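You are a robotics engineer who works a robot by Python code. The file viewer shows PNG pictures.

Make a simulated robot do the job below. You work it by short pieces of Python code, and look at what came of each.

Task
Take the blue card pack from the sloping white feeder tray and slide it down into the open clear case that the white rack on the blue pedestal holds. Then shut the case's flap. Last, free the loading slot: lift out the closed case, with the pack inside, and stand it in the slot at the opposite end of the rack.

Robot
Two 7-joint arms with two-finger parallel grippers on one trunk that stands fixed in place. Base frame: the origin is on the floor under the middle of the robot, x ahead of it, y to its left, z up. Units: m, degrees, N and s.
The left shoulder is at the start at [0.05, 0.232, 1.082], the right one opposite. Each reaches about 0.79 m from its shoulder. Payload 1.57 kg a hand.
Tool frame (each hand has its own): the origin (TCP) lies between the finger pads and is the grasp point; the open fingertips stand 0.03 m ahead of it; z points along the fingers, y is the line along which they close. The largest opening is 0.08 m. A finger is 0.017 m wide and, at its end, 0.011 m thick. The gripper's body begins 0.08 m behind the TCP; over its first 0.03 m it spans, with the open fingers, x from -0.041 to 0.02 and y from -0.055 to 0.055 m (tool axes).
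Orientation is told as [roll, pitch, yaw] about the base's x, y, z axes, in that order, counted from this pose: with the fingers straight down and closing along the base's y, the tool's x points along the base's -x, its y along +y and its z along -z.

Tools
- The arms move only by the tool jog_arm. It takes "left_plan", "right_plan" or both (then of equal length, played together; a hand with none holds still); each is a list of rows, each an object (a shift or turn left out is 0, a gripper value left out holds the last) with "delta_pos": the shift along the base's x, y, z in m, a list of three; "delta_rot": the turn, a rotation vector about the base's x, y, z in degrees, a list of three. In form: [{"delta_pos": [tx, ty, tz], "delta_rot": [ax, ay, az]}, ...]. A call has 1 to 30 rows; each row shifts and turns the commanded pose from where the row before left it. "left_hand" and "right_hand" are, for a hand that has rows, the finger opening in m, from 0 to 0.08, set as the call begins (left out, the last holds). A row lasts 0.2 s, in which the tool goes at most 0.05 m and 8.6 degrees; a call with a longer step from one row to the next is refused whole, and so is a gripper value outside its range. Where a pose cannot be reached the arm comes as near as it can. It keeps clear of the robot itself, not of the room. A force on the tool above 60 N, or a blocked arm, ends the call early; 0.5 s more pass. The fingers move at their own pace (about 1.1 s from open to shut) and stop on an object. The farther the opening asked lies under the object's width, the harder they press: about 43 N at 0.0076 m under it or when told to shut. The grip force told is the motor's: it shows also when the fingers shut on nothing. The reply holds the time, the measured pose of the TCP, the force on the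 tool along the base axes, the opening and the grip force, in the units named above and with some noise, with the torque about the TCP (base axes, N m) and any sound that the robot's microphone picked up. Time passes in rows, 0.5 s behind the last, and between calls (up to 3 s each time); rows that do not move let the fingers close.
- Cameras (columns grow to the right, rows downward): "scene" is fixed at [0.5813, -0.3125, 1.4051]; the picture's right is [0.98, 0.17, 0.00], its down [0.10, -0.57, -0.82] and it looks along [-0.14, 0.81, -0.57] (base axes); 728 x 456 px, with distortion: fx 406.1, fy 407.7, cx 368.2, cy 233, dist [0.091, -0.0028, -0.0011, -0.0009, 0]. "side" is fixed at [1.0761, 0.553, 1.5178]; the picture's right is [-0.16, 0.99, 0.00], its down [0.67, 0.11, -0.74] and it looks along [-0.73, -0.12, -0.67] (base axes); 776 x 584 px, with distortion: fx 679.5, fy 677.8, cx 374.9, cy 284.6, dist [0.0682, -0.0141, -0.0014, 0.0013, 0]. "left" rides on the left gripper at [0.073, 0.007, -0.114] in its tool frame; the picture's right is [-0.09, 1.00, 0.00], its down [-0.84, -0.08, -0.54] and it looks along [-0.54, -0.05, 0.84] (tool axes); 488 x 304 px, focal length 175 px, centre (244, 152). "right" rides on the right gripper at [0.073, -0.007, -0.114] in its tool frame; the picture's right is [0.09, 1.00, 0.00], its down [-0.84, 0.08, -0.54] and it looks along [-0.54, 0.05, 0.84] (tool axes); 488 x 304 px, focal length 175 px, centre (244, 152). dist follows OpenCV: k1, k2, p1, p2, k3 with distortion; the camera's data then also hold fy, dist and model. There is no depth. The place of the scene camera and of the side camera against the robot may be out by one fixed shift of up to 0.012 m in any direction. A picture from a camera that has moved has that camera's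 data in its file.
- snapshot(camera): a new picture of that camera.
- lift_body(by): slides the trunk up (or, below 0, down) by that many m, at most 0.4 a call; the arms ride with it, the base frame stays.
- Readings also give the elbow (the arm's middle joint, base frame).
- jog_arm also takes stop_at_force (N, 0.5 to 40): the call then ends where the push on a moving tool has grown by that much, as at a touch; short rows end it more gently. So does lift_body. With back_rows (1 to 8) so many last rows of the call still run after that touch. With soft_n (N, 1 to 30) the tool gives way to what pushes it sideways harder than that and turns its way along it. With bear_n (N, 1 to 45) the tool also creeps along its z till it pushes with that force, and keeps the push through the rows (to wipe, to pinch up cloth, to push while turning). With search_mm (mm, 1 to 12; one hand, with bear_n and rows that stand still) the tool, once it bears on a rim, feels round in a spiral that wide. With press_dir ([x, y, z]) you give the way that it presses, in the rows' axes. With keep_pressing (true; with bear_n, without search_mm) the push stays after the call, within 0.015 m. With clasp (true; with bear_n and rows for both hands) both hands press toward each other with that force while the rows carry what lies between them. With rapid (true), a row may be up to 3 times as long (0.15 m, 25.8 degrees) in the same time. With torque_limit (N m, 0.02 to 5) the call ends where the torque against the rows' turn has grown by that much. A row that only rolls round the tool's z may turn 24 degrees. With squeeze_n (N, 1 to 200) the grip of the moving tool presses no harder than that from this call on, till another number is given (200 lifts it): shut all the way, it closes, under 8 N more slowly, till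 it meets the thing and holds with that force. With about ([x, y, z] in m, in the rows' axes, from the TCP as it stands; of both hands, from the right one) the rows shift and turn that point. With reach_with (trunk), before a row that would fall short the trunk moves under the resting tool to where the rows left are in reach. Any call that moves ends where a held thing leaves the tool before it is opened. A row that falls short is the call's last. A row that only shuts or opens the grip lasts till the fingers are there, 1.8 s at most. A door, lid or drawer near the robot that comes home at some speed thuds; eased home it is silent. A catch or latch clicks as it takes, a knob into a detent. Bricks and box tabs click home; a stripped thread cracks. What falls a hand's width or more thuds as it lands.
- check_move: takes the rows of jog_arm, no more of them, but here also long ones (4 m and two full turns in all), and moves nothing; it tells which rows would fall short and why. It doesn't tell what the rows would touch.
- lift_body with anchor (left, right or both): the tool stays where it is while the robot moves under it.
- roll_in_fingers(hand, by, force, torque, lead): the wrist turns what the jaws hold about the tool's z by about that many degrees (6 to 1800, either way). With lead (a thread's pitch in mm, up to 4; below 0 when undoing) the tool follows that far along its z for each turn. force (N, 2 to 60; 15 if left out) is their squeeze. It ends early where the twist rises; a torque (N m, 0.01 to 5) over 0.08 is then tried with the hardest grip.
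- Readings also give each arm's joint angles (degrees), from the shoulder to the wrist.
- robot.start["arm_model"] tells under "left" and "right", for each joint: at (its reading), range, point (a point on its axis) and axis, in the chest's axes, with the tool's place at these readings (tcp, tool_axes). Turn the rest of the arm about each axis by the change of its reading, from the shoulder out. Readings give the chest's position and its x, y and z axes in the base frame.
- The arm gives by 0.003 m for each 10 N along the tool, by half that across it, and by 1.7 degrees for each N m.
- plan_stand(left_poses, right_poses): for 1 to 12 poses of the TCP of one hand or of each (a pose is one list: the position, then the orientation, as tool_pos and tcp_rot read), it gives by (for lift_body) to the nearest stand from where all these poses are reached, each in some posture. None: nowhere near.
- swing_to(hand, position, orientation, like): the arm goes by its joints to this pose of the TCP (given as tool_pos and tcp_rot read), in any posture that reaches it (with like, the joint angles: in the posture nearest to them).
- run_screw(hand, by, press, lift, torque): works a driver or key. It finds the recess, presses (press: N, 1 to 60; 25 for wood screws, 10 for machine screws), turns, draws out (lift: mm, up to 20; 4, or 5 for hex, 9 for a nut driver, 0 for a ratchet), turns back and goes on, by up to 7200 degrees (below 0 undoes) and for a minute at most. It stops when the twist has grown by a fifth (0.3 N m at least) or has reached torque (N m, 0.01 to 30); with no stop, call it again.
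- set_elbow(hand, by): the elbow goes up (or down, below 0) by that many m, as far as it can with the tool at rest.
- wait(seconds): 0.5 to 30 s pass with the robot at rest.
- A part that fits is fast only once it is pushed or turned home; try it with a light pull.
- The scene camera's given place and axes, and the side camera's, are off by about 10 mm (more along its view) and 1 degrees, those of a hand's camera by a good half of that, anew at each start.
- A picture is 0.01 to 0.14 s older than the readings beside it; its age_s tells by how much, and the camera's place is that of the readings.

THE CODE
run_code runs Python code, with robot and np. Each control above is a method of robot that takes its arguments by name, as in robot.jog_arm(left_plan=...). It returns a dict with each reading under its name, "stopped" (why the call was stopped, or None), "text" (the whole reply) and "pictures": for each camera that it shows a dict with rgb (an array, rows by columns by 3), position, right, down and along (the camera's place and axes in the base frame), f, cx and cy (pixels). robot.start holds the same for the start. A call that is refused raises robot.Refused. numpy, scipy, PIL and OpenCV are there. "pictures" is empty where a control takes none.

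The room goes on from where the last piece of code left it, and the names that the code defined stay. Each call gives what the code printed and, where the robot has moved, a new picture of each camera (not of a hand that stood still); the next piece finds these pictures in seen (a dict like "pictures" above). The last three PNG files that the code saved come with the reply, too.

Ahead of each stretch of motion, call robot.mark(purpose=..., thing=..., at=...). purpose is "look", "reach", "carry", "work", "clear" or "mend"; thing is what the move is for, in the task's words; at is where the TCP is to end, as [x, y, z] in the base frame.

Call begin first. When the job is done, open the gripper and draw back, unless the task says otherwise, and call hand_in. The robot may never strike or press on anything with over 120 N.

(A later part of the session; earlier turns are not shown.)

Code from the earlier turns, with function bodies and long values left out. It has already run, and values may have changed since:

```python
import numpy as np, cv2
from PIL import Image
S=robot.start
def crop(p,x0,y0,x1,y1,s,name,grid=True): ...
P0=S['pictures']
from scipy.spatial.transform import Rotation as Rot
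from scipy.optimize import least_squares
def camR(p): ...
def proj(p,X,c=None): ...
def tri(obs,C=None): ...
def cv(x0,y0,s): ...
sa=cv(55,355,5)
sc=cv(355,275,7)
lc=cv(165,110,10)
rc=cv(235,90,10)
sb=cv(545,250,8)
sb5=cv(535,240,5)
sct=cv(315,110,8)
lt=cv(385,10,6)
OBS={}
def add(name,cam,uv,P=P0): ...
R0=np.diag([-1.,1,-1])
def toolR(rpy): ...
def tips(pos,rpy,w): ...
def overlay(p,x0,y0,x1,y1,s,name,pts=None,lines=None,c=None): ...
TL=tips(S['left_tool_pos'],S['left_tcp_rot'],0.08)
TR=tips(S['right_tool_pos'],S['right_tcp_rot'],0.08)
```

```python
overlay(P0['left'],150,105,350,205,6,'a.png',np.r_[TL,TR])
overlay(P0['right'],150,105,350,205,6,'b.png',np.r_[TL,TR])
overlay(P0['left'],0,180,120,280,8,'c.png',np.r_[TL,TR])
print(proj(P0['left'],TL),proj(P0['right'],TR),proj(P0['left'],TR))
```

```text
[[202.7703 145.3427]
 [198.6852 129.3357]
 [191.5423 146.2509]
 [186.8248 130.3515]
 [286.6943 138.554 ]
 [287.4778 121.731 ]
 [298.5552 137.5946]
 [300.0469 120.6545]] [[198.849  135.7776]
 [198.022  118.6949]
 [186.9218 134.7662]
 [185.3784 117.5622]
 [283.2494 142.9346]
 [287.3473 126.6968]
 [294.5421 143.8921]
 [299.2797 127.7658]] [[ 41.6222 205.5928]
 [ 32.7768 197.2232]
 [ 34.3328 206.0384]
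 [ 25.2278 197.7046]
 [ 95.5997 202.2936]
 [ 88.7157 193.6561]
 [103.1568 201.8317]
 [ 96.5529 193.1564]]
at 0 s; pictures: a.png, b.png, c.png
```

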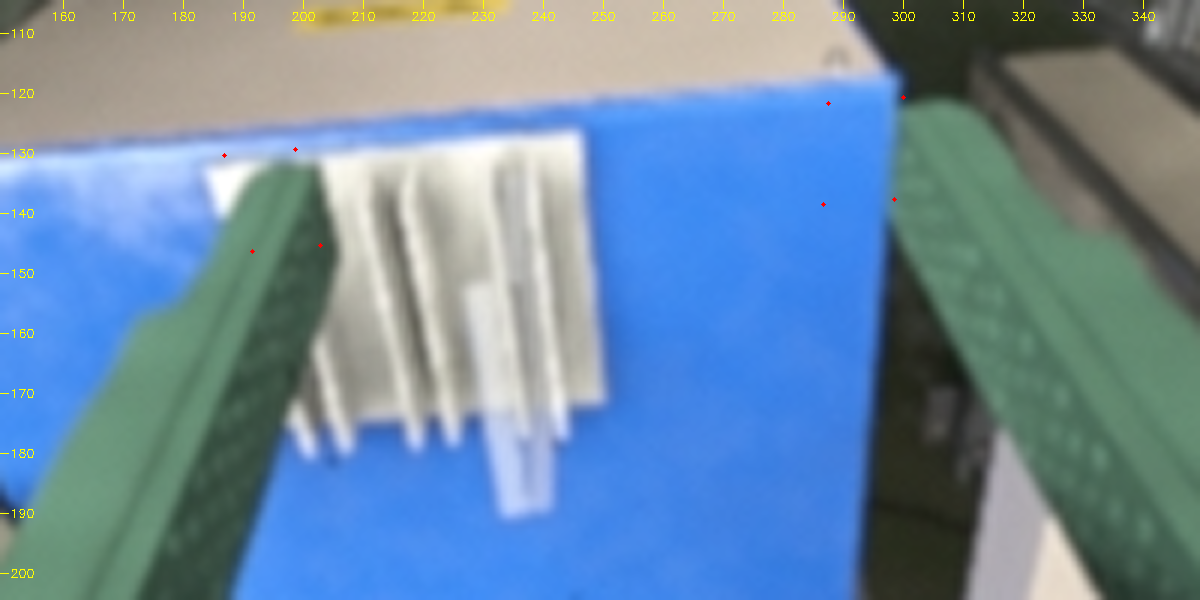

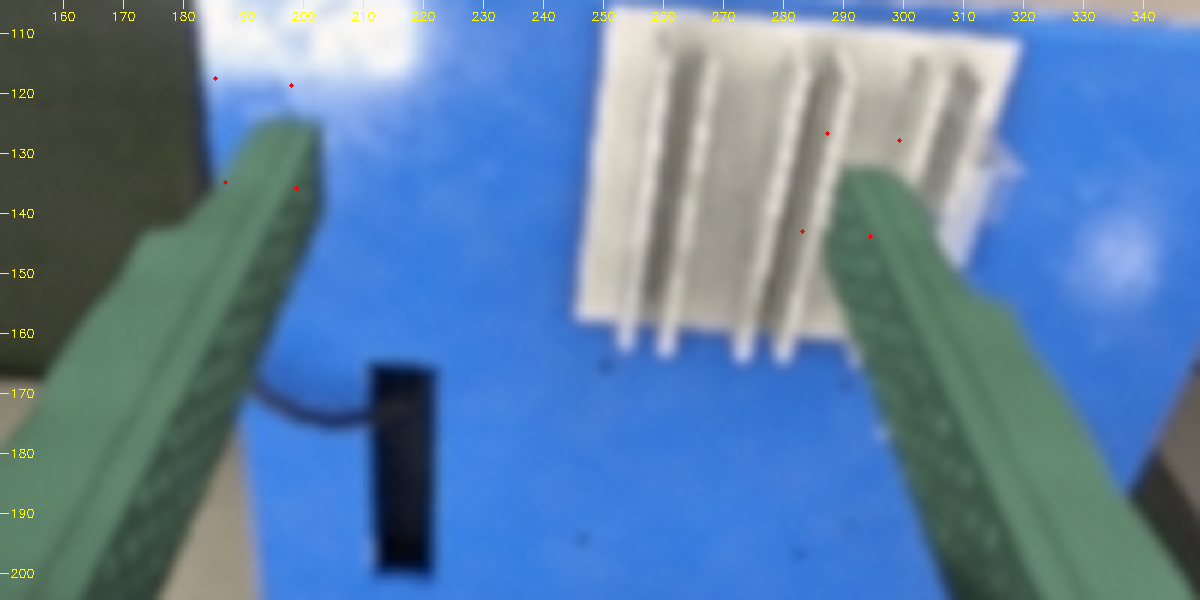

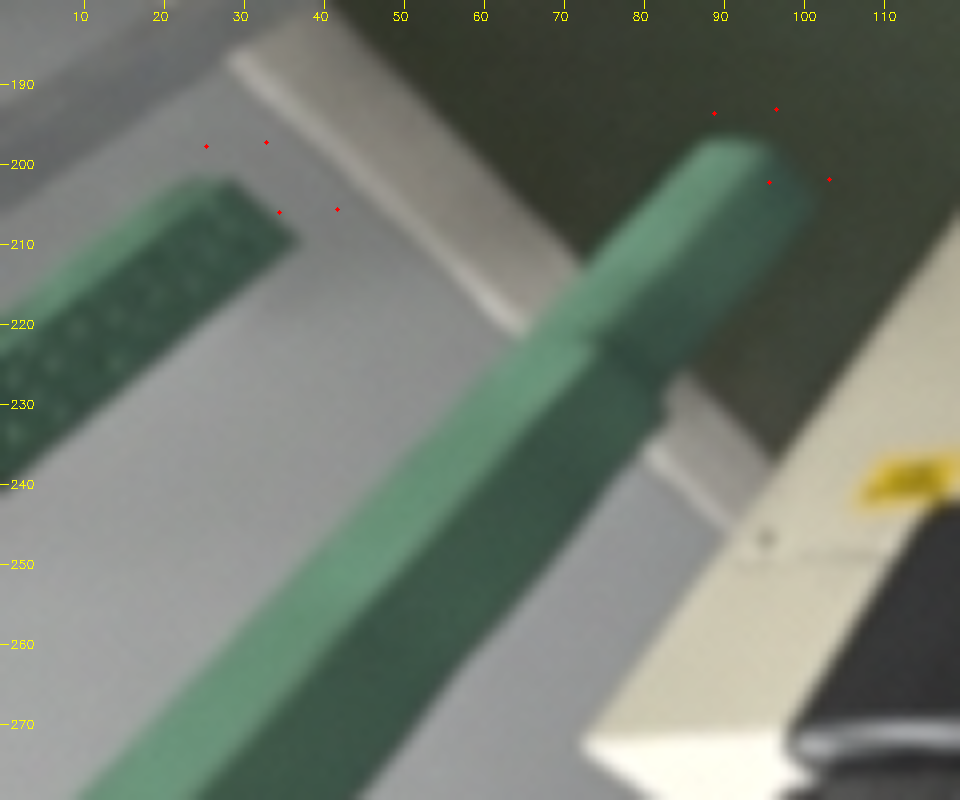

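```python
ANCH=[]
def anc(cam,X,uv,sig=1.0,P=P0): ANCH.append((cam,P[cam],np.array(X),np.array(uv),sig))
anc('scene',TR[3],(276.3,252.2));anc('scene',TR[2],(289.0,253.5));anc('scene',TR[0],(292.3,249.0))
anc('scene',TR[5],(299.6,213.0));anc('scene',TR[4],(311.7,214.1))
anc('side',TR[2],(28.3,125.5));anc('side',TR[0],(36.5,126.6));anc('side',TR[1],(43,120.3))
anc('side',TR[4],(101.5,133.1));anc('side',TR[6],(110.3,133.6));anc('side',TR[7],(115.8,127.5))
anc('side',TL[2],(254.7,92.7));anc('side',TL[0],(263,93.7));anc('side',TL[1],(266.8,88))
anc('side',TL[4],(327.3,99.8));anc('side',TL[6],(336,100.3))
anc('left',TL[1],(202.5,131.2));anc('left',TL[0],(206,147));anc('left',TL[5],(300,122.0));anc('left',TL[4],(297.8,139.7))
anc('right',TR[1],(202.7,124.0));anc('right',TR[0],(203.5,140));anc('right',TR[5],(290,131.8));anc('right',TR[4],(286.5,146.8))
anc('left',TR[1],(28.7,201.7));anc('left',TR[0],(37,209.7));anc('left',TR[7],(94.7,196.5));anc('left',TR[6],(101.7,205))
CAMS=['scene','side','left','right']
def BA(extra=None,verbose=True,sig_px=0.6):
    names=[n for n,o in OBS.items() if len(o)>1]
    X0=np.array([tri(OBS[n])[0] for n in names])
    def un(x):
        C={c:x[6*i:6*i+6] for i,c in enumerate(CAMS)}
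        X={n:x[24+3*i:27+3*i] for i,n in enumerate(names)}
        return C,X
    def f(x):
        C,X=un(x); r=[]
        for n in names:
            for cam,p,uv in OBS[n]: r.append((proj(p,X[n],C[cam])[0]-uv)/sig_px)
        for cam,p,Xa,uv,s in ANCH: r.append((proj(p,Xa,C[cam])[0]-uv)/s)
        for c in CAMS:
            k=1 if c in('scene','side') else 0.6
            r.append(C[c]/(k*np.array([.009,.009,.015,.012,.012,.012])))
        if extra: r.append(extra(X))
        return np.concatenate(r)
    r=least_squares(f,np.r_[np.zeros(24),X0.ravel()],loss='soft_l1',f_scale=1.5,x_scale=0.01)
    C,X=un(r.x)
    if verbose:
        for c in CAMS: print(c,C[c][:3]*1000,np.degrees(C[c][3:]))
        for n in names: print(n,X[n],np.round(np.concatenate([proj(p,X[n],C[cam])[0]-uv for cam,p,uv in OBS[n]]),1))
        for cam,p,Xa,uv,s in ANCH: print(cam,np.round(proj(p,Xa,C[cam])[0]-uv,1),end='; ')
    return C,X
def ex(X):
    z=np.array([X[f'w{i}{e}'][2] for i in range(1,7) for e in 'pm'])
    zb=np.array([X[n][2] for n in('b_mm','b_mp','b_pm','b_pp')])
    return np.r_[(z-z.mean())/0.0005,(zb-zb.mean())/0.0005]
C,X=BA(ex)
```

```text
scene [ -9.302    8.8234 -20.5801] [-0.3216 -0.4133 -0.0274]
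side [ 4.312   1.4654 -0.4625] [0.3255 0.2427 0.0069]
left [-7.1702 -2.055   9.7491] [-0.057   0.2312  0.1112]
right [-1.3087 -2.9631 -1.8975] [ 0.3942 -0.7465 -0.0479]
b_pm [0.6978 0.1057 0.7073] [ 0.1  0.2 -0.2  0.2  0.2 -0.1]
b_pp [0.6976 0.3241 0.7073] [ 0.2  0.1 -0.1  0.2 -0.3  0.2]
b_mp [0.4984 0.3232 0.707 ] [ 0.4 -0.4 -0.1 -0.2 -0.6  0.8 -0.5  0.4]
w1p [0.6878 0.1337 0.7504] [ 0.   0.   0.2 -0.1  0.  -0.5 -0.1 -0.2]
w2p [0.688  0.1573 0.7504] [ 0.  -0.   0.2  0.   0.1 -0.1 -0.1 -0.3]
w3p [0.6881 0.2032 0.7504] [-0.1 -0.   0.2 -0.1  0.1 -0.2  0.1 -0.4]
w4p [0.688  0.227  0.7503] [-0.  -0.1  0.2  0.   0.1 -0.   0.1 -0.2]
w5p [0.6883 0.273  0.7504] [ 0. -0.  0.  0.]
w6p [0.6884 0.2967 0.7503] [-0.1  0.1 -0.  -0.3  0.  -0.4]
w1m [0.509  0.1321 0.7503] [-0.1  0.1 -0.2 -0.2]
w2m [0.5087 0.1558 0.7503] [ 0.  -0.2  0.2  0.1]
w3m [0.5087 0.2021 0.7504] [0.1 0.  0.  0.1]
w4m [0.5089 0.2252 0.7504] [ 0.1 -0.   0.1  0.1]
w5m [0.5089 0.2714 0.7503] [-0.  -0.1  0.1 -0. ]
w6m [0.5089 0.295  0.7503] [-0.1 -0.2  0.2 -0.1]
c_pm [0.6776 0.2779 0.8254] [ 0.1 -0.2  0.3  0.3]
c_pp [0.6769 0.2909 0.8244] [ 0.   0.1 -0.1 -0.2 -0.3  0. ]
c_mm [0.5202 0.2773 0.8252] [ 0.1 -0.1  0.2  0.2]
c_mp [0.5193 0.2904 0.8235] [-0.  0. -0. -0.]
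f_p [0.6756 0.2638 0.8273] [-0.5  0.3 -0.7 -0.6  0.4 -0.3]
f_m [0.5191 0.2631 0.8259] [-0.1  0.2 -0.5 -0.   0.1  0.4]
b_mm [0.4983 0.1051 0.7072] [-0.6  0.2  0.5  0.5  0.   0.4]
p_mm [0.311  0.6971 0.8815] [-0.6  0.3  0.1  0.5  1.5  0. ]
p_pm [0.458  0.7006 0.915 ] [-0.3  0.3 -0.3 -0.   0.5  0.1]
p_pp [0.4566 0.8116 0.9069] [ 0.   0.   0.1 -0.5 -0.2 -0.2]
t_mm [0.2505 0.7092 0.8604] [ 0.   0.  -0.3  0.   0.   0.1]
i_pm [0.4512 0.7093 0.9131] [ 0.2 -0.2  0.2  0.2 -0.3 -0. ]
i_pp [0.4505 0.7888 0.9062] [-0.1  0.1 -0.3 -0.   0.1  0.2]
i_mp [0.3172 0.786  0.8769] [-0.   0.   0.2 -0.1 -0.  -0.1]
i_mm [0.318  0.7072 0.8826] [ 0.3 -0.3  0.4  0.1 -0.4 -0.1]
t_pm [0.5905 0.7172 0.9359] [ 0.1 -0.1  0.2  0.1 -0.2 -0. ]
scene [-0.3  0.4]; scene [0.4 0.6]; scene [ 0.2 -0.4]; scene [ 0.2 -0.2]; scene [-0.2 -0.1]; side [-0.4  0.3]; side [0.2 0.1]; side [ 1.1 -0.4]; side [-0.8  0.1]; side [-0.7  0.5]; side [ 0.1 -0.5]; side [0.4 0.6]; side [0.7 0.3]; side [ 0.7 -0.2]; side [-0.3 -0.5]; side [-0.2 -0.3]; left [ 0.9 -1. ]; left [1.4 0.1]; left [-1.8 -0. ]; left [-1.   0.1]; right [-0.2 -0.3]; right [-0.3  0.3]; right [ 0.7 -0.4]; right [0.1 0.5]; left [-1.  -0.5]; left [0.1 0.1]; left [-0.   0.3]; left [-0.   0.7];
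at 0 s; pictures: none, as the robot has not moved
```

```python
def unit(v): v=np.array(v,float); return v/np.linalg.norm(v)
def ray(p,uv,c=None):
    R=camR(p); t=np.array(p['position'])
    if c is not None: t=t+R@c[:3]; R=R@Rot.from_rotvec(c[3:6]).as_matrix()
    K=np.array([[p['f'],0,p['cx']-0.5],[0,p.get('fy',p['f']),p['cy']-0.5],[0,0,1]])
    xy=cv2.undistortPoints(np.array([[uv]],float),K,np.array(p.get('dist',np.zeros(5)),float))[0,0]
    return t,unit(R@np.r_[xy,1])
def onplane(p,uv,c,p0,n):
    t,d=ray(p,uv,c); return t+d*np.dot(np.array(p0)-t,n)/np.dot(d,n)
pts=np.array([X[n] for n in('p_mm','p_pm','p_pp','i_mm','i_pm','i_pp','i_mp')])
c0=pts.mean(0); n=np.linalg.svd(pts-c0)[2][2]; n*=np.sign(n[2])
u=unit((X['p_pm']-X['p_mm'])+(X['i_pm']-X['i_mm'])+(X['i_pp']-X['i_mp'])+2*(X['t_pm']-X['t_mm'])); u=unit(u-n*(u@n)); v=np.cross(n,u)
print(u,v,n)
E=(X['p_pm']+X['p_mm'])/2
for k in ('p_mm','p_pm','p_pp','i_mm','i_pm','i_pp','i_mp','t_mm','t_pm'): print(k,1000*np.array([u,v,n])@(X[k]-E))
# underside corner of the pack & tray edge next to it in side view
for nm,a,off in (('packtop',(200,624),0),('packbot',(190,657),-0.006),('trayedge',(279,677),-0.007),('trayedge2',(162,170),-0.007)):
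    print(nm,1000*np.array([u,v,n])@(onplane(P0['side'],sb(*a),C['side'],E+off*n,n)-E))
for nm,a in (('packtop',(200,624)),('packbot',(190,657)),('ppbot',(938,768)),('pptop',(946,744))):
    print(nm,1000*np.array([u,v,n])@(onplane(P0['side'],sb(*a),C['side'],X['p_pm'],u)-E))
Rg=np.array([-u,n,v]).T; print(np.linalg.det(Rg))
def rpy(R): return Rot.from_matrix(R@R0.T).as_euler('xyz',degrees=True)
print(rpy(Rg))
def rows_to(p0,Ra,p1,Rb,nrows):
    rv=Rot.from_matrix(Rb@Ra.T).as_rotvec(degrees=True)
    return [dict(delta_pos=list((np.array(p1)-p0)/nrows),delta_rot=list(rv/nrows)) for _ in range(nrows)]
pL=np.array(S['left_tool_pos']); RL=toolR(S['left_tcp_rot'])
G=E-0.003*n+(0.010-0.03)*v
print('G',G)
rows=rows_to(pL,RL,G-0.05*v,Rg,8)+rows_to(G-0.05*v,Rg,G,Rg,1)+rows_to(G,Rg,G+[0,-0.05,0.04],Rg,1)+rows_to(G+[0,-0.05,0.04],Rg,[0.598,0.284,0.98],R0,8)+rows_to(np.array([0.598,0.284,0.98]),R0,[0.598,0.284,0.82],R0,2)+rows_to(np.array([0.598,0.284,0.88]),R0,[0.598,0.145,0.88],R0,2)
r=robot.check_move(left_plan=rows); print(r['text'])
```

```text
[0.9751 0.0219 0.2206] [-0.0057  0.9973 -0.0738] [-0.2216  0.0707  0.9726]
p_mm [-75.3888  -0.0846  -0.103 ]
p_pm [75.3888  0.0846  0.103 ]
p_pp [ 74.721  111.3153   0.4469]
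i_mm [-68.1424   9.8276   0.1716]
i_pm [68.5223  8.9431  0.414 ]
i_pp [68.0282 88.6707 -0.5274]
i_mp [-68.4001  88.8419   0.3076]
t_mm [-138.855    13.8578   -6.3841]
t_pm [209.6047  14.3011  -7.711 ]
packtop [74.489   0.5167  0.    ]
packbot [74.7488  0.4546 -6.    ]
trayedge [74.6828 14.2078 -7.    ]
trayedge2 [-93.3507  14.2183  -7.    ]
packtop [75.3888  0.2824  0.5376]
packbot [75.3888  0.2879 -5.6123]
ppbot [ 75.3888 111.212   -3.5477]
pptop [ 75.3888 111.0131   0.873 ]
1.0000000000000004
[ 85.6633 -12.742    1.2847]
G [0.3853 0.6787 0.8968]
left hand would fall short: row 17, 18, 19, 20, 21, 22 (row 17: joint 1, 2 at its end (1 is at the shoulder); short by 0.01 m and 2.0 degrees; another posture of the arm reaches the last pose; with reach_with the robot looks for a place from which the rows are in reach)
at 0 s; pictures: scene, side
```

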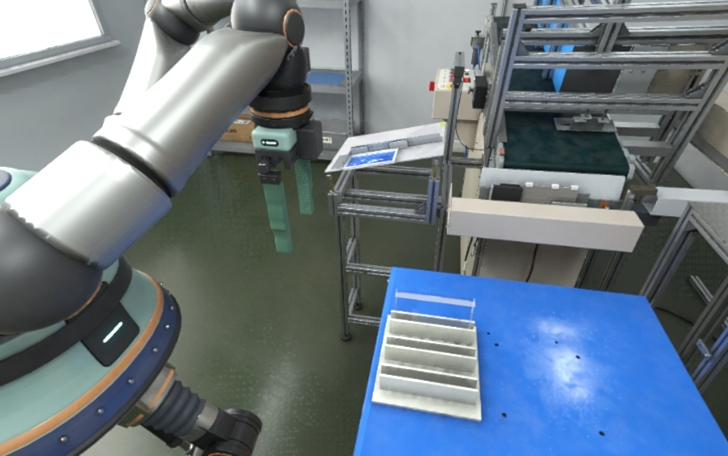

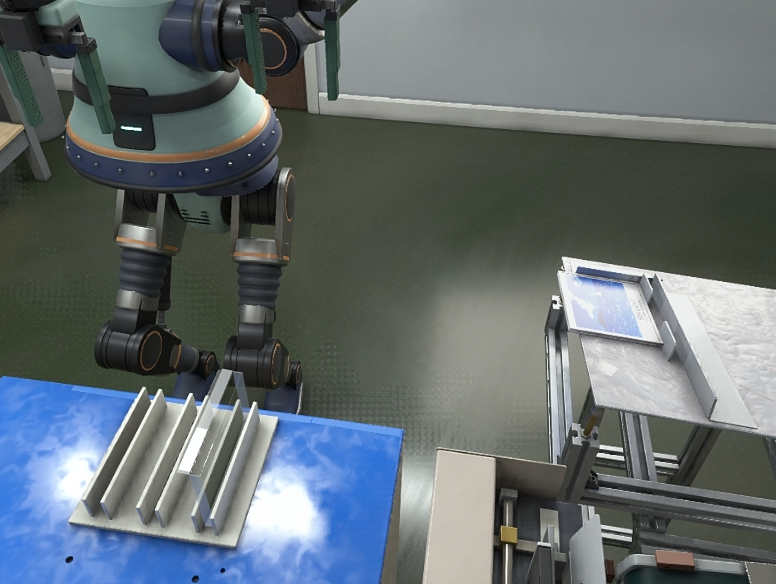

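```python
AM=S['arm_model']
def fk(h,q,chest=np.array([-0.0006,-0.0005,1.0815])):
    m=AM[h]; R=np.eye(3); t=np.zeros(3); pts=[]
    for i in range(7):
        a=unit(m['axis'][i]); p=np.array(m['point'][i])
        pts.append(R@p+t+chest)
        Ri=Rot.from_rotvec(a*np.radians(q[i]-m['at'][i])).as_matrix()
        t=t+R@(p-Ri@p); R=R@Ri
    return R@np.array(m['tcp'])+t+chest, R@np.array(m['tool_axes']).T, np.array(pts)
def ik(h,p,R,q0,w=1e-4,chest=np.array([-0.0006,-0.0005,1.0815])):
    rg=np.array(AM[h]['range'])
    def f(q):
        pp,RR,_=fk(h,q,chest)
        return np.r_[pp-p,0.2*Rot.from_matrix(RR@R.T).as_rotvec(),w*np.radians(q-q0)]
    r=least_squares(f,np.clip(q0,rg[:,0]+1.1,rg[:,1]-1.1),bounds=(rg[:,0]+1,rg[:,1]-1))
    return r.x,np.linalg.norm(r.fun[:6])
rng=np.random.default_rng(0)
def sols(h,p,R,N=40,chest=np.array([-0.0006,-0.0005,1.0815])):
    rg=np.array(AM[h]['range']); out=[]
    for _ in range(N):
        q,e=ik(h,np.array(p),R,rng.uniform(rg[:,0],rg[:,1]),chest=chest)
        if e<5e-4: out.append(q)
    out.sort(key=lambda q:(np.sign(q[5]),q[0]))
    for q in out: print(np.round(q),fk(h,q,chest)[2][3])
    return out
print('grasp'); s1=sols('left',G,Rg)
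print('insert hi'); s2=sols('left',[0.598,0.284,0.93],R0)
print('slot1'); s3=sols('left',[0.598,0.145,0.88],R0)
```

```text
grasp
[ 10.  42.   5.  88. -44. -86.   1.] [0.1064 0.4306 0.8711]
[ 10.  53.  -7.  88. -33. -93.  10.] [0.1008 0.4641 0.9071]
[ 11.  35.  12.  88. -51. -80.  -4.] [0.1159 0.4021 0.8499]
[ 30.   2.  47.  88. -84. -45. -20.] [0.2093 0.2589 0.8349]
[ 33.  -0.  52.  88. -88. -41. -21.] [0.2222 0.2461 0.8427]
[ 38.  -3.  58.  88. -94. -35. -21.] [0.2385 0.2317 0.8549]
[  39.   73.  -59.   88.   -4. -101.   33.] [0.1208 0.5088 1.0097]
[  39.   73.  -60.   88.   -4. -101.   33.] [0.121  0.5089 1.0103]
[  49.   75.  -72.   88.   -1. -101.   36.] [0.1261 0.5104 1.0225]
[  60.  -11.   86.   88. -145.  -14.    8.] [0.3041 0.1968 0.9365]
[  63.  -11.   90.   88. -162.  -12.   21.] [0.3115 0.1963 0.9505]
[  64.  -11.   90.   88. -163.  -12.   23.] [0.312  0.1963 0.9515]
[ 70. -10.  98.  88. 163. -12.  51.] [0.3232 0.1982 0.9766]
[  78.   75. -108.   88.    9. -100.   44.] [0.1425 0.5104 1.0552]
[ 85.  -5. 117.  88. 108. -24.  90.] [0.3424 0.2214 1.0474]
[ 93.  -0. 128.  88.  95. -34.  94.] [0.3442 0.245  1.0841]
[ 95.   1. 130.  88.  92. -36.  94.] [0.3435 0.2526 1.0935]
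[ 105.   68. -146.   88.   22.  -97.   55.] [0.1711 0.5    1.0975]
[105.  13. 146.  88.  78. -52.  92.] [0.3284 0.3075 1.1405]
[105.  13. 146.  88.  78. -52.  92.] [0.3284 0.3075 1.1405]
[105.  13. 146.  88.  78. -52.  92.] [0.3284 0.3075 1.1405]
[105.  13. 146.  88.  78. -52.  92.] [0.3284 0.3075 1.1405]
[  18.   66.  -29.   88.  163.   99. -157.] [0.107  0.4964 0.9644]
[ 26.   7.  41.  88. 102.  52. 161.] [0.1898 0.2807 0.8266]
[  60.  -11.   86.   88.   34.   13. -171.] [0.305  0.1967 0.9381]
[  69.  -10.   97.   88.  -15.   12. -131.] [0.3224 0.198  0.9745]
[  73.  -10.  102.   88.  -34.   14. -115.] [0.3285 0.2008 0.9906]
[  98.   71. -135.   88. -163.   99. -129.] [0.16   0.5052 1.0826]
[ 99.   5. 137.  88. -94.  42. -86.] [0.3399 0.2723 1.1138]
[ 105.   13.  146.   88. -102.   52.  -88.] [0.3285 0.3073 1.1403]
insert hi
[  78.   17.  -30.   43.   36. -114.    7.] [0.3317 0.3061 1.0387]
[  78.   17.  -30.   43.   36. -114.    7.] [0.3317 0.3061 1.0387]
[  78.   17.  -30.   43.   36. -114.    7.] [0.3317 0.3061 1.0387]
[  78.   -6.   32.   43.  -36. -114.  -18.] [0.3408 0.2119 1.0387]
[  80.   20.  -41.   43.   48. -111.   11.] [0.3294 0.3192 1.0492]
[ 96.  26. -89.  43.  91. -96.  16.] [0.3205 0.3449 1.1095]
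[ 100.   26. -100.   43.  100.  -93.   16.] [0.3191 0.3439 1.1237]
[ 104.   25. -114.   43.  112.  -88.   15.] [0.3176 0.3389 1.1422]
[ 107.   24. -122.   43.  119.  -85.   14.] [0.3169 0.3336 1.1532]
[ 113.   -6.  146.   43. -146.  -78.  -18.] [0.3255 0.2096 1.1833]
[ 78.  -6.  32.  43. 144. 114. 162.] [0.3408 0.2119 1.0389]
[  79.   19.  -37.   43. -136.  112. -171.] [0.3303 0.3143 1.045 ]
[ 82. -10.  46.  43. 129. 110. 158.] [0.3409 0.1958 1.0522]
[ 92. -15.  80.  43.  96.  99. 153.] [0.3383 0.1731 1.0974]
[ 96. -16.  90.  43.  87.  95. 153.] [0.3367 0.1719 1.1127]
[ 98. -15.  95.  43.  83.  94. 153.] [0.336  0.1722 1.1195]
[  99.   26.  -99.   43.  -81.   93. -164.] [0.3193 0.3439 1.1223]
[ 103.   26. -108.   43.  -73.   90. -165.] [0.3182 0.3412 1.1348]
[105. -13. 116.  43.  63.  86. 155.] [0.332  0.1803 1.1493]
[ 107.   23. -123.   43.  -61.   85. -167.] [0.317  0.3332 1.1535]
[ 111.   20. -136.   43.  -48.   81. -169.] [0.3164 0.3214 1.1696]
[ 113.   19. -142.   43.  -42.   80. -171.] [0.3163 0.3152 1.1756]
[ 113.   19. -142.   43.  -42.   80. -171.] [0.3163 0.3152 1.1756]
[113.  -6. 146.  43.  34.  78. 162.] [0.3256 0.2098 1.1832]
slot1
[  70.  -11.    4.   42.   -8. -112.    6.] [0.3281 0.1761 1.0016]
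[  70.   -8.   -4.   42.    2. -112.   10.] [0.3302 0.1895 1.0009]
[  71.   -5.  -13.   42.   12. -112.   13.] [0.3323 0.2031 1.0024]
[  73.    1.  -30.   42.   31. -109.   20.] [0.3361 0.2282 1.0116]
[  74.  -22.   37.   42.  -43. -107.   -5.] [0.3208 0.1323 1.0217]
[  75.    4.  -40.   42.   42. -107.   23.] [0.338  0.2407 1.0202]
[  76.    5.  -43.   42.   45. -106.   24.] [0.3385 0.2442 1.0233]
[  96.   11. -105.   42.  104.  -86.   30.] [0.3411 0.2688 1.1072]
[  99.   10. -112.   42.  111.  -83.   29.] [0.3403 0.2652 1.1182]
[ 108.  -22.  143.   42. -137.  -75.   -5.] [0.3188 0.1323 1.1497]
[ 108.  -22.  143.   42. -137.  -75.   -5.] [0.3188 0.1323 1.1497]
[ 108.  -22.  143.   42. -137.  -75.   -5.] [0.3188 0.1323 1.1497]
[  77.    6.  -47.   42. -131.  105. -155.] [0.3392 0.2488 1.0282]
[  83.   10.  -68.   42. -110.   99. -151.] [0.3414 0.2653 1.0546]
[  95.   11. -100.   42.  -80.   87. -150.] [0.3414 0.27   1.101 ]
[  95.   11. -102.   42.  -79.   87. -150.] [0.3413 0.2696 1.1031]
[  96.   11. -105.   42.  -76.   86. -150.] [0.3411 0.2686 1.1072]
[ 107.    4. -140.   42.  -41.   75. -157.] [0.336  0.2409 1.1513]
[ 108.    2. -146.   42.  -35.   73. -159.] [0.3347 0.2331 1.1571]
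at 0 s; pictures: none, as the robot has not moved
```

```python
q0=np.array(S['left_joint angles'])
PRE=G-0.055*v
for like in ([49,75,-72,88,-1,-101,36],[30,65,-45,88,-10,-101,30],[15,55,-15,88,-30,-95,15]):
    q1,e=ik('left',PRE,Rg,np.array(like,float)); print('q1',np.round(q1),e,fk('left',q1)[2][3])
    for s in np.linspace(0,1,9):
        p,R,pts=fk('left',q0+(q1-q0)*s); print('  ',p,np.round(R[:,2],2),'elb',pts[3],'wr',pts[5])
# obstacles
for nm,a,b in (('post_m',(556,302),(332,192)),('post_p',(586,432),(434,178))):
    print(nm,tri([('side',P0['side'],a),('scene',P0['scene'],b)],C))
print('beige',tri([('side',P0['side'],(437,449)),('scene',P0['scene'],(449,210))],C), tri([('side',P0['side'],(495,456)),('scene',P0['scene'],(452,197))],C))
print('ped',tri([('side',P0['side'],(404,429)),('scene',P0['scene'],(392,267)),('left',P0['left'],(299.5,116.5))],C))
```

```text
q1 [  49.   72.  -72.   96.   -1. -111.   36.] 1.2146886790654816e-08 [0.1353 0.5063 1.0161]
   [0.3126 0.3364 1.1537] [ 0.  0. -1.] elb [0.0648 0.451  1.2783] wr [0.3122 0.3363 1.3637]
   [0.3187 0.4358 1.1202] [ 0.02  0.14 -0.99] elb [0.0493 0.4761 1.2467] wr [0.3142 0.4065 1.3281]
   [0.3087 0.5215 1.0763] [-0.04  0.28 -0.96] elb [0.0404 0.4967 1.2109] wr [0.3161 0.4632 1.2779]
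   [0.2927 0.5878 1.027 ] [-0.14  0.41 -0.9 ] elb [0.039  0.5121 1.1728] wr [0.3211 0.502  1.2166]
   [0.2809 0.6333 0.9794] [-0.24  0.54 -0.81] elb [0.0453 0.5219 1.1343] wr [0.3305 0.5204 1.1493]
   [0.2813 0.6596 0.9396] [-0.3   0.67 -0.68] elb [0.059  0.5261 1.0977] wr [0.3441 0.5181 1.0815]
   [0.2991 0.6678 0.9122] [-0.29  0.81 -0.5 ] elb [0.0793 0.5247 1.0647] wr [0.3598 0.4969 1.0181]
   [0.3353 0.6569 0.8992] [-0.19  0.93 -0.3 ] elb [0.1053 0.518  1.0371] wr [0.375  0.4606 0.9624]
   [0.3856 0.6239 0.9008] [-0.01  1.   -0.07] elb [0.1353 0.5063 1.0161] wr [0.3867 0.4144 0.9164]
q1 [  29.   68.  -46.   96.  -12. -111.   27.] 1.2888036114899765e-08 [0.1219 0.4996 0.9813]
   [0.3126 0.3364 1.1537] [ 0.  0. -1.] elb [0.0648 0.451  1.2783] wr [0.3122 0.3363 1.3637]
   [0.3265 0.4316 1.1209] [ 0.04  0.15 -0.99] elb [0.0562 0.477  1.2453] wr [0.3184 0.3996 1.3283]
   [0.3254 0.5163 1.0806] [ 0.    0.31 -0.95] elb [0.0518 0.498  1.2085] wr [0.3244 0.4512 1.2803]
   [0.3166 0.5846 1.0366] [-0.07  0.46 -0.88] elb [0.0521 0.5134 1.1692] wr [0.3316 0.4879 1.2224]
   [0.3082 0.6339 0.9937] [-0.16  0.6  -0.78] elb [0.0572 0.5228 1.1287] wr [0.341  0.5075 1.1582]
   [0.3077 0.6632 0.9563] [-0.21  0.73 -0.65] elb [0.0672 0.5261 1.0883] wr [0.3523 0.5091 1.0919]
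   [0.3201 0.6722 0.9275] [-0.21  0.85 -0.48] elb [0.0817 0.5232 1.0495] wr [0.3649 0.4929 1.0273]
   [0.3471 0.6598 0.9087] [-0.14  0.95 -0.28] elb [0.1002 0.5143 1.0135] wr [0.377  0.4605 0.9679]
   [0.3856 0.6239 0.9008] [-0.01  1.   -0.07] elb [0.1219 0.4996 0.9813] wr [0.3867 0.4144 0.9163]
q1 [  12.   54.  -16.   96.  -31. -105.   11.] 1.480048496616236e-08 [0.1061 0.4679 0.914 ]
   [0.3126 0.3364 1.1537] [ 0.  0. -1.] elb [0.0648 0.451  1.2783] wr [0.3122 0.3363 1.3637]
   [0.3381 0.4298 1.1221] [ 0.09  0.16 -0.98] elb [0.062  0.4812 1.2385] wr [0.3197 0.3969 1.3287]
   [0.3495 0.515  1.084 ] [ 0.1   0.33 -0.94] elb [0.0615 0.5041 1.1941] wr [0.3274 0.4465 1.2813]
   [0.3509 0.5859 1.0421] [ 0.07  0.49 -0.87] elb [0.0633 0.5191 1.1466] wr [0.3357 0.4823 1.2241]
   [0.3481 0.6379 1.0002] [ 0.01  0.65 -0.76] elb [0.0676 0.5258 1.0973] wr [0.3452 0.5023 1.1606]
   [0.347  0.6686 0.9623] [-0.04  0.78 -0.63] elb [0.0743 0.5238 1.0479] wr [0.3556 0.5054 1.0942]
   [0.3521 0.6768 0.9318] [-0.07  0.88 -0.46] elb [0.0833 0.5132 0.9999] wr [0.3666 0.4912 1.029 ]
   [0.3655 0.6619 0.9108] [-0.06  0.96 -0.28] elb [0.094  0.4944 0.9548] wr [0.3773 0.4604 0.9686]
   [0.3856 0.6239 0.9008] [-0.01  1.   -0.07] elb [0.1061 0.4679 0.914 ] wr [0.3867 0.4144 0.9163]
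post_m (array([0.2713, 0.7141, 0.7866]), array([ 0.166 , -0.4376,  0.5219,  0.7476]))
post_p (array([0.5712, 0.7236, 0.8609]), array([-0.1292,  0.2673, -0.4735, -0.5634]))
beige (array([0.6204, 0.5572, 0.858 ]), array([ 0.2137, -0.3758,  0.6671,  0.6965])) (array([0.623 , 0.6214, 0.8628]), array([-0.181 ,  0.331 , -0.6079, -0.657 ]))
ped (array([0.4832, 0.5066, 0.6959]), array([ 0.0784,  0.3126, -0.9119, -0.3397, -0.3449,  0.6164]))
at 0 s; pictures: none, as the robot has not moved
```

```python
def handpts(p,R,w=0.08):
    L=[[x,y,z] for x in(-.0085,.0085) for y in(-w/2-.011,-w/2,w/2,w/2+.011) for z in(0.03,0,-0.04)]
    L+=[[x,y,z] for x in(-.041,.02) for y in(-.055,.055) for z in(-.08,-.11)]+[[0.09,y,-0.11] for y in(-.03,.03)]
    return p+np.array(L)@R.T
def traydist(pts):
    q=(pts-E)@np.array([u,v,n]).T
    lo=np.array([-0.14,0,-0.012]); hi=np.array([0.21,0.3,0.02])
    return np.linalg.norm(np.maximum(np.maximum(lo-q,q-hi),0),axis=1).min()
for W,ro in (([0.385,0.59,0.96],62),([0.385,0.60,0.95],68),([0.385,0.575,0.97],55)):
    Rw=toolR([ro,-10,1])
    q1,e=ik('left',np.array(W),Rw,np.array([40,66,-58,95,5,-105,30.]))
    print(W,ro,np.round(q1),e,fk('left',q1)[2][3])
    print([round(traydist(handpts(*fk('left',q0+(q1-q0)*s)[:2])),3) for s in np.linspace(0,1,11)])
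```

```text
[0.385, 0.59, 0.96] 62 [  48.   79.  -48.  110.   22. -112.   20.] 3.5542833238407335e-08 [0.1094 0.5183 1.0455]
[np.float64(0.379), np.float64(0.318), np.float64(0.263), np.float64(0.216), np.float64(0.175), np.float64(0.142), np.float64(0.114), np.float64(0.093), np.float64(0.08), np.float64(0.078), np.float64(0.09)]
[0.385, 0.6, 0.95] 68 [  50.   79.  -56.  108.   16. -111.   23.] 1.646109270363255e-07 [0.1125 0.5174 1.0433]
[np.float64(0.379), np.float64(0.314), np.float64(0.256), np.float64(0.206), np.float64(0.164), np.float64(0.129), np.float64(0.101), np.float64(0.08), np.float64(0.068), np.float64(0.067), np.float64(0.081)]
[0.385, 0.575, 0.97] 55 [  50.   80.  -45.  111.   30. -113.   18.] 4.491898225301551e-08 [0.1089 0.519  1.0505]
[np.float64(0.379), np.float64(0.322), np.float64(0.271), np.float64(0.225), np.float64(0.186), np.float64(0.153), np.float64(0.126), np.float64(0.106), np.float64(0.093), np.float64(0.091), np.float64(0.102)]
at 0 s; pictures: none, as the robot has not moved
```

```python
W=np.array([0.385,0.605,0.945]); Ww=[70,-11,1]
q1,e=ik('left',W,toolR(Ww),np.array([38,72,-45,106,5,-110,20.])); print(np.round(q1),e,min(traydist(handpts(*fk('left',q0+(q1-q0)*s)[:2])) for s in np.linspace(0,1,21)))
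robot.mark(purpose='reach',thing='blue card pack',at=[float(a) for a in G])
r=robot.swing_to(hand='left',position=[float(a) for a in W],orientation=Ww,like=[float(a) for a in q1]); print(r['text'])
```

```text
[  37.   77.  -43.  107.   10. -111.   21.] 1.3015429847160607e-08 0.06465196293001488
time_s: 3.4
left_tool_pos: [0.386, 0.6049, 0.9445]
left_tcp_rot: [69.7, -11.1, 1.3]
left_contact_force: [0.0, 0.0, 0.6]
left_moment: [0.0, 0.01, 0.01]
left_width: 0.0797
left_grip_force: 0.0
left_joint angles: [34.5, 75.9, -39.0, 107.5, 9.3, -111.7, 20.0]
left_elbow: [0.106, 0.5174, 1.02]
right_tool_pos: [0.4026, 0.0805, 1.1317]
right_tcp_rot: [0.1, 0.0, -0.2]
right_contact_force: [0.7, 0.1, 0.5]
right_moment: [-0.01, -0.05, 0.05]
right_width: 0.08
right_grip_force: 0.0
right_joint angles: [117.9, -11.2, -73.7, 51.8, -73.4, 114.2, -109.3]
right_elbow: [0.3006, -0.1571, 1.2174]
trunk travel left (down, up): [-0.25, 0.193]
chest position: [-0.0004, -0.0009, 1.0806]
chest axes: [[1.0, 0.0, 0.0], [0.0, 1.0, 0.0], [0.0, 0.0, 1.0]]
at 3 s; pictures: scene, left, side
```

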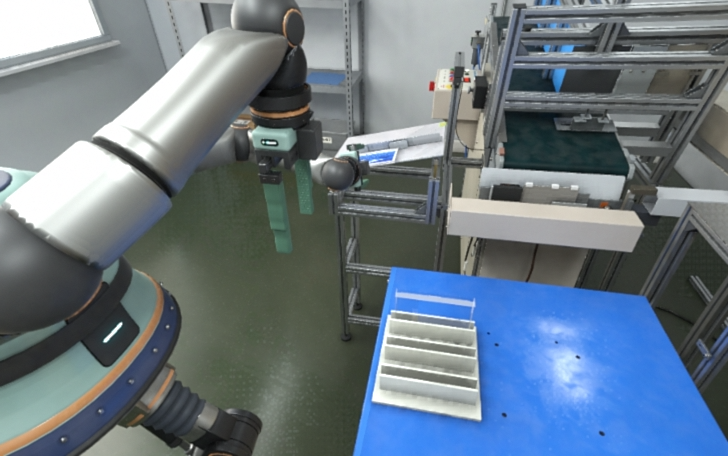

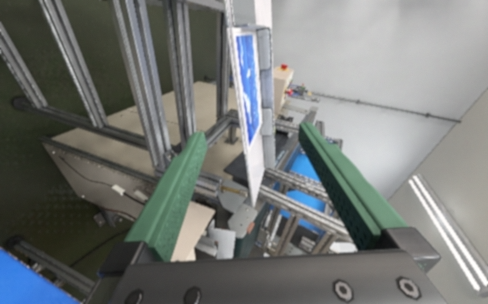

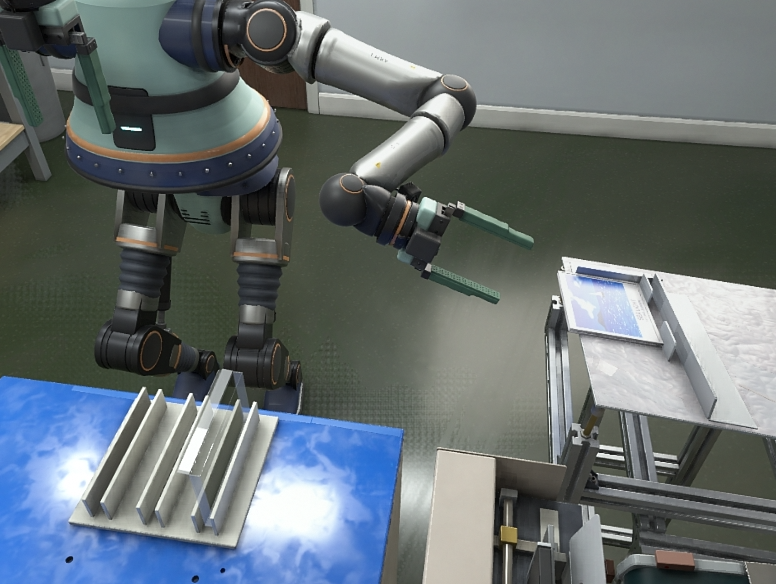

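```python
P1=dict(seen); r1=r
def packlines(E,u,v,n,L=0.1508,H=0.111,T=0.006):
    c=lambda a,b,d:E+a*u+b*v+d*n
    top=[c(-L/2,0,0),c(L/2,0,0),c(L/2,H,0),c(-L/2,H,0),c(-L/2,0,0)]
    return top,[p-T*n for p in top]
top,bot=packlines(E,u,v,n)
T1=tips(r['left_tool_pos'],r['left_tcp_rot'],0.08)
pp=np.array(top[:4]+bot[:2]+[X[k] for k in('i_mm','i_pm','i_pp','i_mp','t_pm')])
overlay(P1['left'],205,10,305,120,10,'a.png',pp,c=C['left'])
overlay(P1['left'],195,105,315,215,9,'b.png',np.r_[pp,T1],c=C['left'])
overlay(P1['side'],465,215,595,345,8,'c.png',np.r_[pp,T1],c=C['side'])
print(proj(P1['left'],pp,C['left']))
```

```text
[[229.2092  25.0718]
 [246.4017 153.4676]
 [261.0654 121.8113]
 [254.274   27.2948]
 [223.5429  26.0579]
 [242.4167 153.2542]
 [233.6515  33.8315]
 [247.7238 146.1508]
 [258.1778 123.0796]
 [251.4359  33.0265]
 [252.2288 207.1929]]
at 3 s; pictures: a.png, b.png, c.png
```

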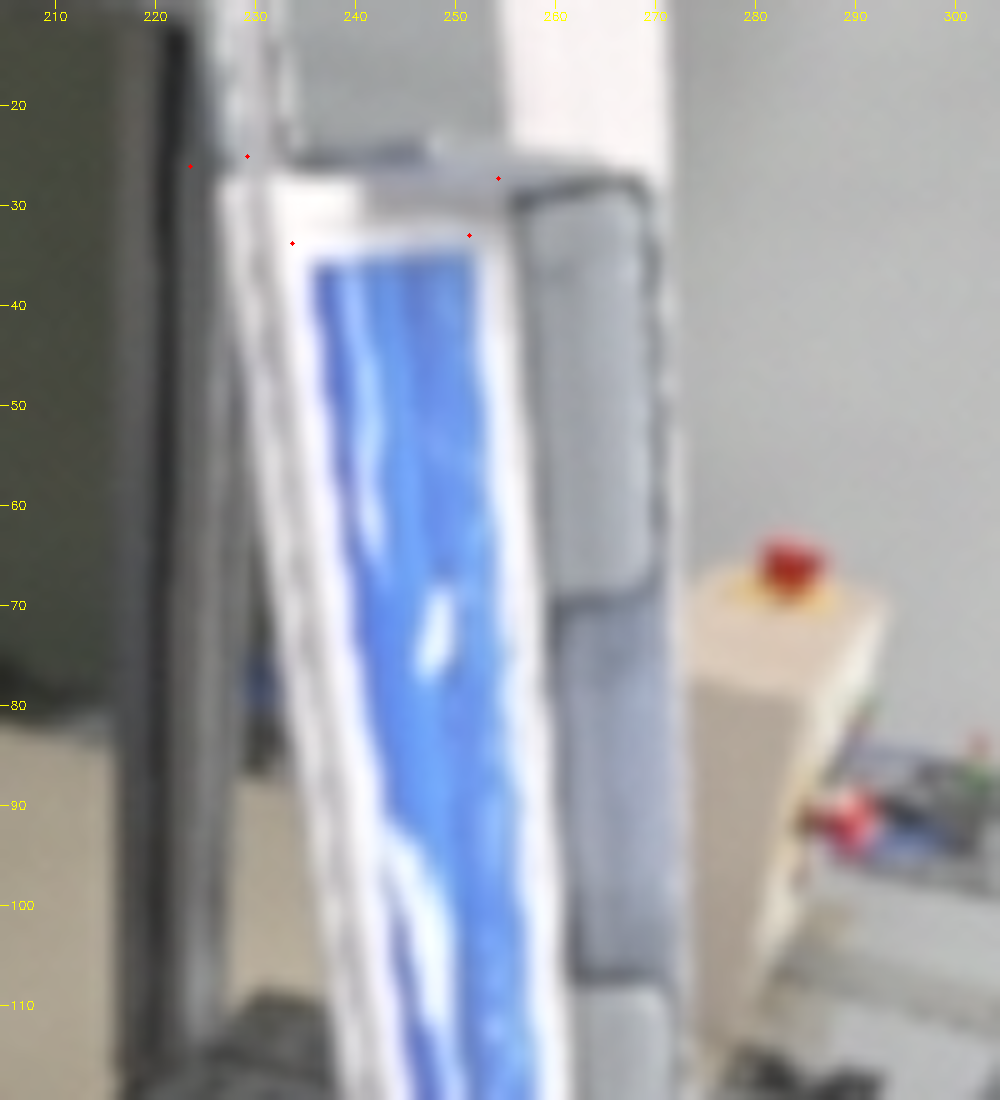

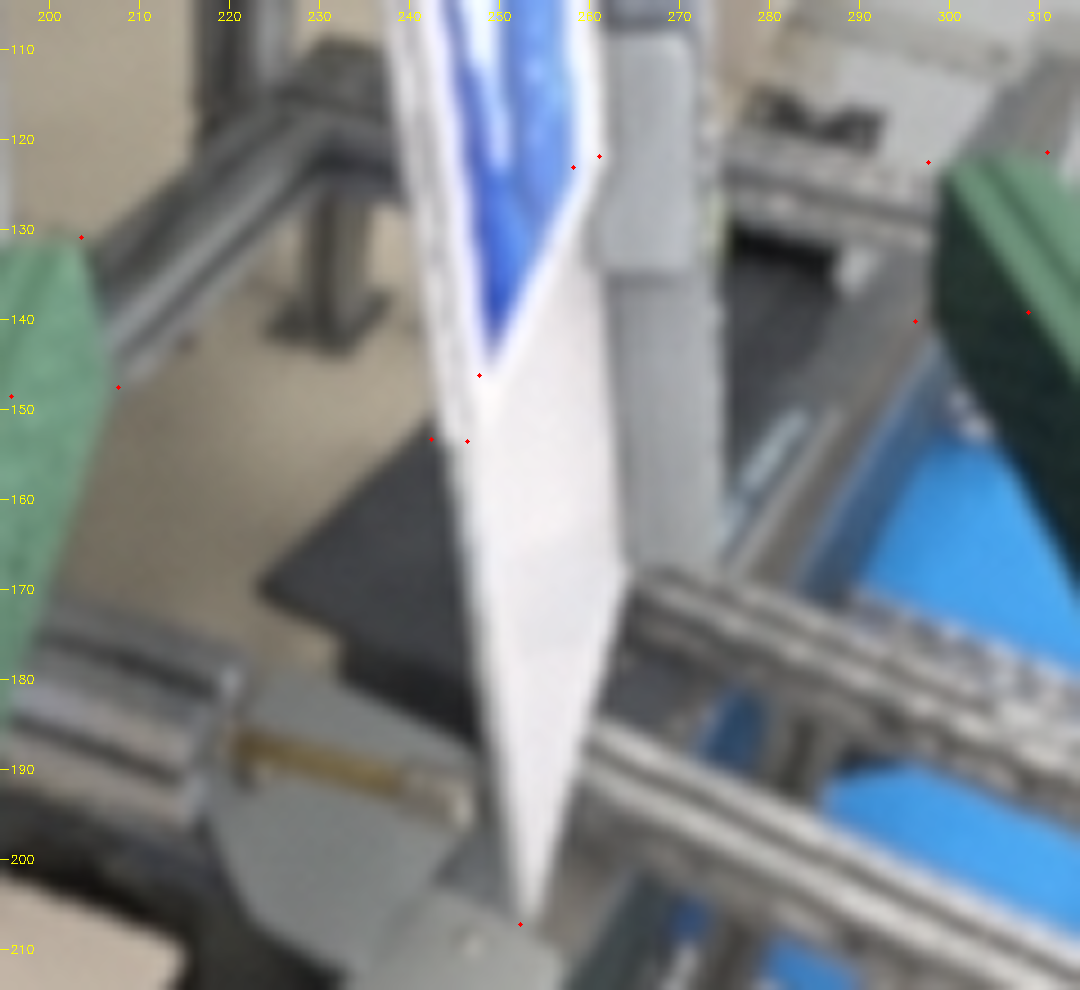

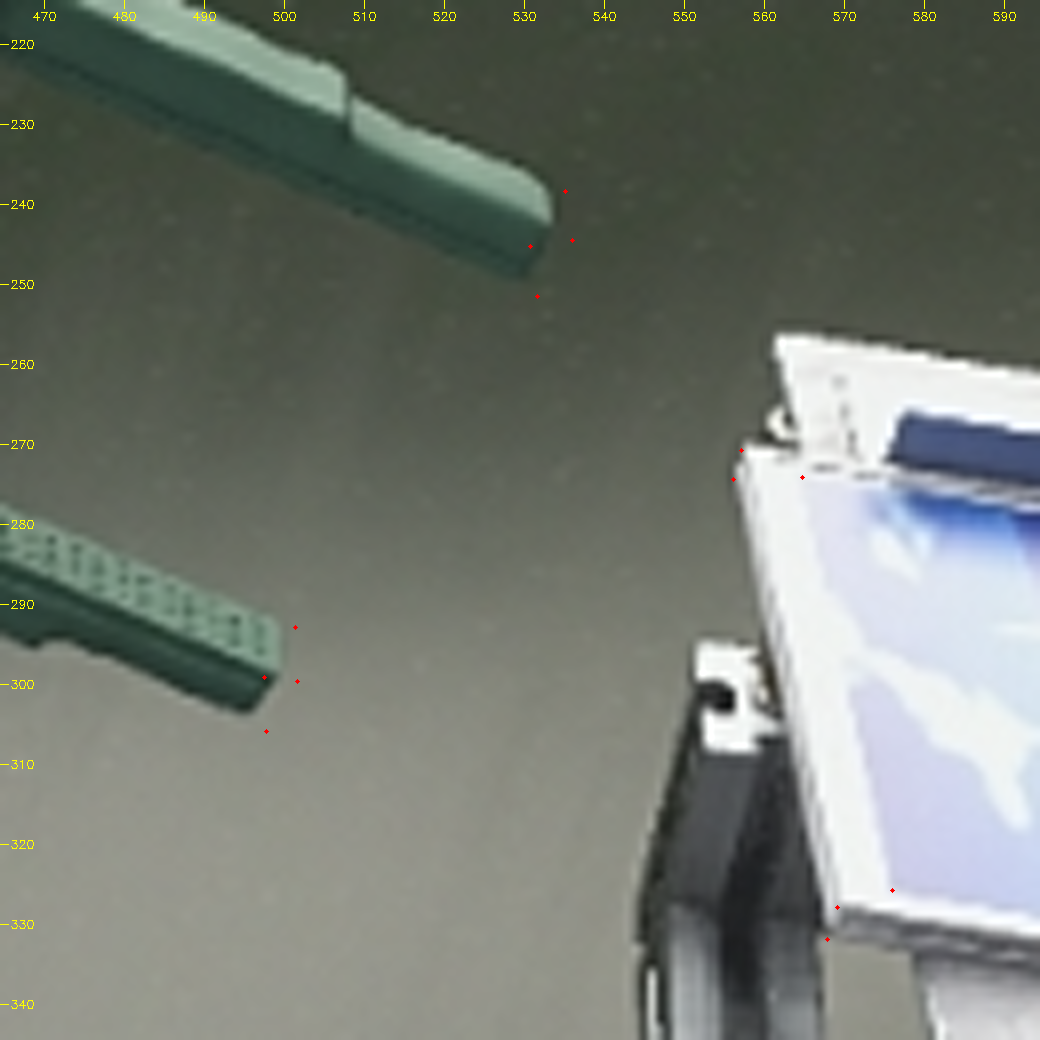

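```python
for nme,uv in dict(p_mm=(231.5,27.0),i_mm=(235.6,35.8),i_mp=(252.2,34.4),i_pm=(249.0,145.5),i_pp=(258.5,123),t_pm=(253.3,207.5)).items(): add(nme,'left',uv,P1)
print(proj(P1['side'],T1,C['side']))
anc('side',T1[0],(499.2,299.0),P=P1);anc('side',T1[1],(499.3,292.5),P=P1);anc('side',T1[4],(530,249.9),P=P1)
C,X=BA(ex)
def packframe(X):
    pts=np.array([X[n] for n in('p_mm','p_pm','p_pp','i_mm','i_pm','i_pp','i_mp')])
    c0=pts.mean(0); n=np.linalg.svd(pts-c0)[2][2]; n*=np.sign(n[2])
    u=unit((X['p_pm']-X['p_mm'])+(X['i_pm']-X['i_mm'])+(X['i_pp']-X['i_mp'])+2*(X['t_pm']-X['t_mm'])); u=unit(u-n*(u@n)); v=np.cross(n,u)
    return (X['p_pm']+X['p_mm'])/2,u,v,n
E,u,v,n=packframe(X); print(); print(E,u,v,n)
for k in ('p_mm','p_pm','p_pp','i_mm','i_pm','i_pp','i_mp','t_mm','t_pm'): print(k,1000*np.array([u,v,n])@(X[k]-E))
```

```text
[[501.6239 299.5715]
 [501.3277 292.9122]
 [497.7326 305.8274]
 [497.4979 299.112 ]
 [531.605  251.4881]
 [530.8112 245.2946]
 [535.9768 244.4936]
 [535.1067 238.373 ]]
scene [-10.0157  10.0302 -22.6851] [-0.1906 -0.289  -0.0074]
side [ 1.8946  0.9471 -4.5552] [ 0.2526  0.4777 -0.0294]
left [-7.9557 -1.9384  9.0665] [-0.1287  0.4163  0.3022]
right [-1.4744 -3.1788 -2.0002] [ 0.3103 -0.6949  0.0109]
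b_pm [0.6992 0.1062 0.7065] [-0.   0.1 -0.1  0.1  0.2 -0.1]
b_pp [0.6994 0.3252 0.7066] [ 0.2  0.1 -0.1  0.3 -0.3  0.1]
b_mp [0.4995 0.3247 0.7063] [ 0.4 -0.4 -0.1 -0.1 -0.6  0.7 -0.3  0.5]
w1p [0.6892 0.1342 0.7497] [-0.  -0.   0.2 -0.1  0.  -0.4 -0.2 -0.2]
w2p [0.6895 0.1578 0.7497] [ 0.  -0.   0.2  0.   0.1 -0.1 -0.1 -0.3]
w3p [0.6896 0.2039 0.7497] [-0.1  0.   0.1 -0.1  0.1 -0.2  0.1 -0.3]
w4p [0.6896 0.2277 0.7497] [-0.  -0.1  0.2  0.1  0.1 -0.1  0.  -0.1]
w5p [0.6899 0.2738 0.7497] [ 0.1  0.  -0.   0.1]
w6p [0.69   0.2976 0.7497] [-0.1  0.1 -0.1 -0.2 -0.  -0.4]
w1m [0.5099 0.133  0.7496] [-0.2  0.1 -0.1 -0.3]
w2m [0.5096 0.1567 0.7496] [-0.  -0.2  0.2 -0. ]
w3m [0.5096 0.2032 0.7497] [ 0.  -0.   0.   0.1]
w4m [0.5099 0.2264 0.7497] [ 0.1 -0.1  0.1  0.1]
w5m [0.5099 0.2727 0.7497] [ 0.  -0.1  0.1  0. ]
w6m [0.51   0.2963 0.7496] [-0.  -0.1  0.2 -0.1]
c_pm [0.6792 0.2785 0.8253] [ 0.1 -0.2  0.4  0.3]
c_pp [0.6785 0.2916 0.8243] [ 0.   0.1 -0.1 -0.2 -0.3  0. ]
c_mm [0.5213 0.2783 0.8249] [ 0.1 -0.1  0.2  0.2]
c_mp [0.5205 0.2915 0.8232] [-0.  0. -0. -0.]
f_p [0.6772 0.2644 0.8272] [-0.5  0.3 -0.7 -0.6  0.4 -0.3]
f_m [0.5201 0.264  0.8255] [-0.1  0.1 -0.5 -0.   0.2  0.4]
b_mm [0.4991 0.1058 0.7065] [-0.6  0.1  0.4  0.5  0.   0.4]
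p_mm [0.3123 0.7    0.8829] [-0.5  0.1  0.1  0.3  1.9  0.2 -0.2 -0. ]
p_pm [0.4596 0.7029 0.916 ] [-0.3  0.3 -0.3 -0.   0.5  0.1]
p_pp [0.4585 0.8143 0.9083] [ 0.1 -0.   0.1 -0.5 -0.3 -0.2]
t_mm [0.2513 0.7121 0.8609] [-0.1  0.1 -0.3  0.1  0.2  0.2]
i_pm [0.4524 0.7118 0.914 ] [ 0.4 -0.4  0.   0.2 -0.1 -0.2 -0.3  0.4]
i_pp [0.452  0.7915 0.9071] [-0.   0.2 -0.4  0.1  0.   0.   0.2  0.1]
i_mp [0.3187 0.789  0.8779] [-0.   0.1  0.2 -0.1 -0.   0.1  0.  -0.1]
i_mm [0.3195 0.7098 0.8839] [ 0.2 -0.4  0.4  0.  -0.2  0.2 -0.2 -0.1]
t_pm [0.5931 0.7188 0.9377] [ 0.  -0.2  0.3 -0.  -0.3  0.2 -0.1 -0.3]
scene [-0.2  0.3]; scene [0.4 0.5]; scene [ 0.1 -0.4]; scene [ 0.1 -0.1]; scene [-0.3  0. ]; side [-0.2  0.1]; side [ 0.4 -0.1]; side [ 1.2 -0.6]; side [-0.7 -0.1]; side [-0.6  0.3]; side [ 0.2 -0.6]; side [0.1 0.8]; side [0.4 0.5]; side [0.3 0. ]; side [-0.8 -0.2]; side [-0.7  0. ]; left [ 1.3 -1.2]; left [ 1.9 -0.1]; left [-1.8 -0.4]; left [-1.1 -0.4]; right [-0.2 -0.3]; right [-0.3  0.3]; right [ 0.6 -0.4]; right [0.  0.4]; left [-1. -0.]; left [0.2 0.5]; left [0.3 0.5]; left [0.3 0.9]; side [0.7 0.1]; side [ 0.3 -0. ]; side [-0.2  1.4]; 
[0.386  0.7014 0.8994] [0.9755 0.0186 0.2193] [-0.0026  0.9973 -0.073 ] [-0.2201  0.0707  0.9729]
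p_mm [-75.5313  -0.048    0.007 ]
p_pm [75.5313  0.048  -0.007 ]
p_pp [ 74.754  111.7599   0.63  ]
i_mm [-68.1106   9.6579   0.1384]
i_pm [68.2314  9.1798  0.3179]
i_pp [67.7806 89.168  -0.6877]
i_mp [-68.73    89.1497   0.0944]
t_mm [-139.6363   13.8738   -7.1152]
t_pm [210.7365  14.0557  -7.1111]
at 3 s; pictures: none, as the robot has not moved
```

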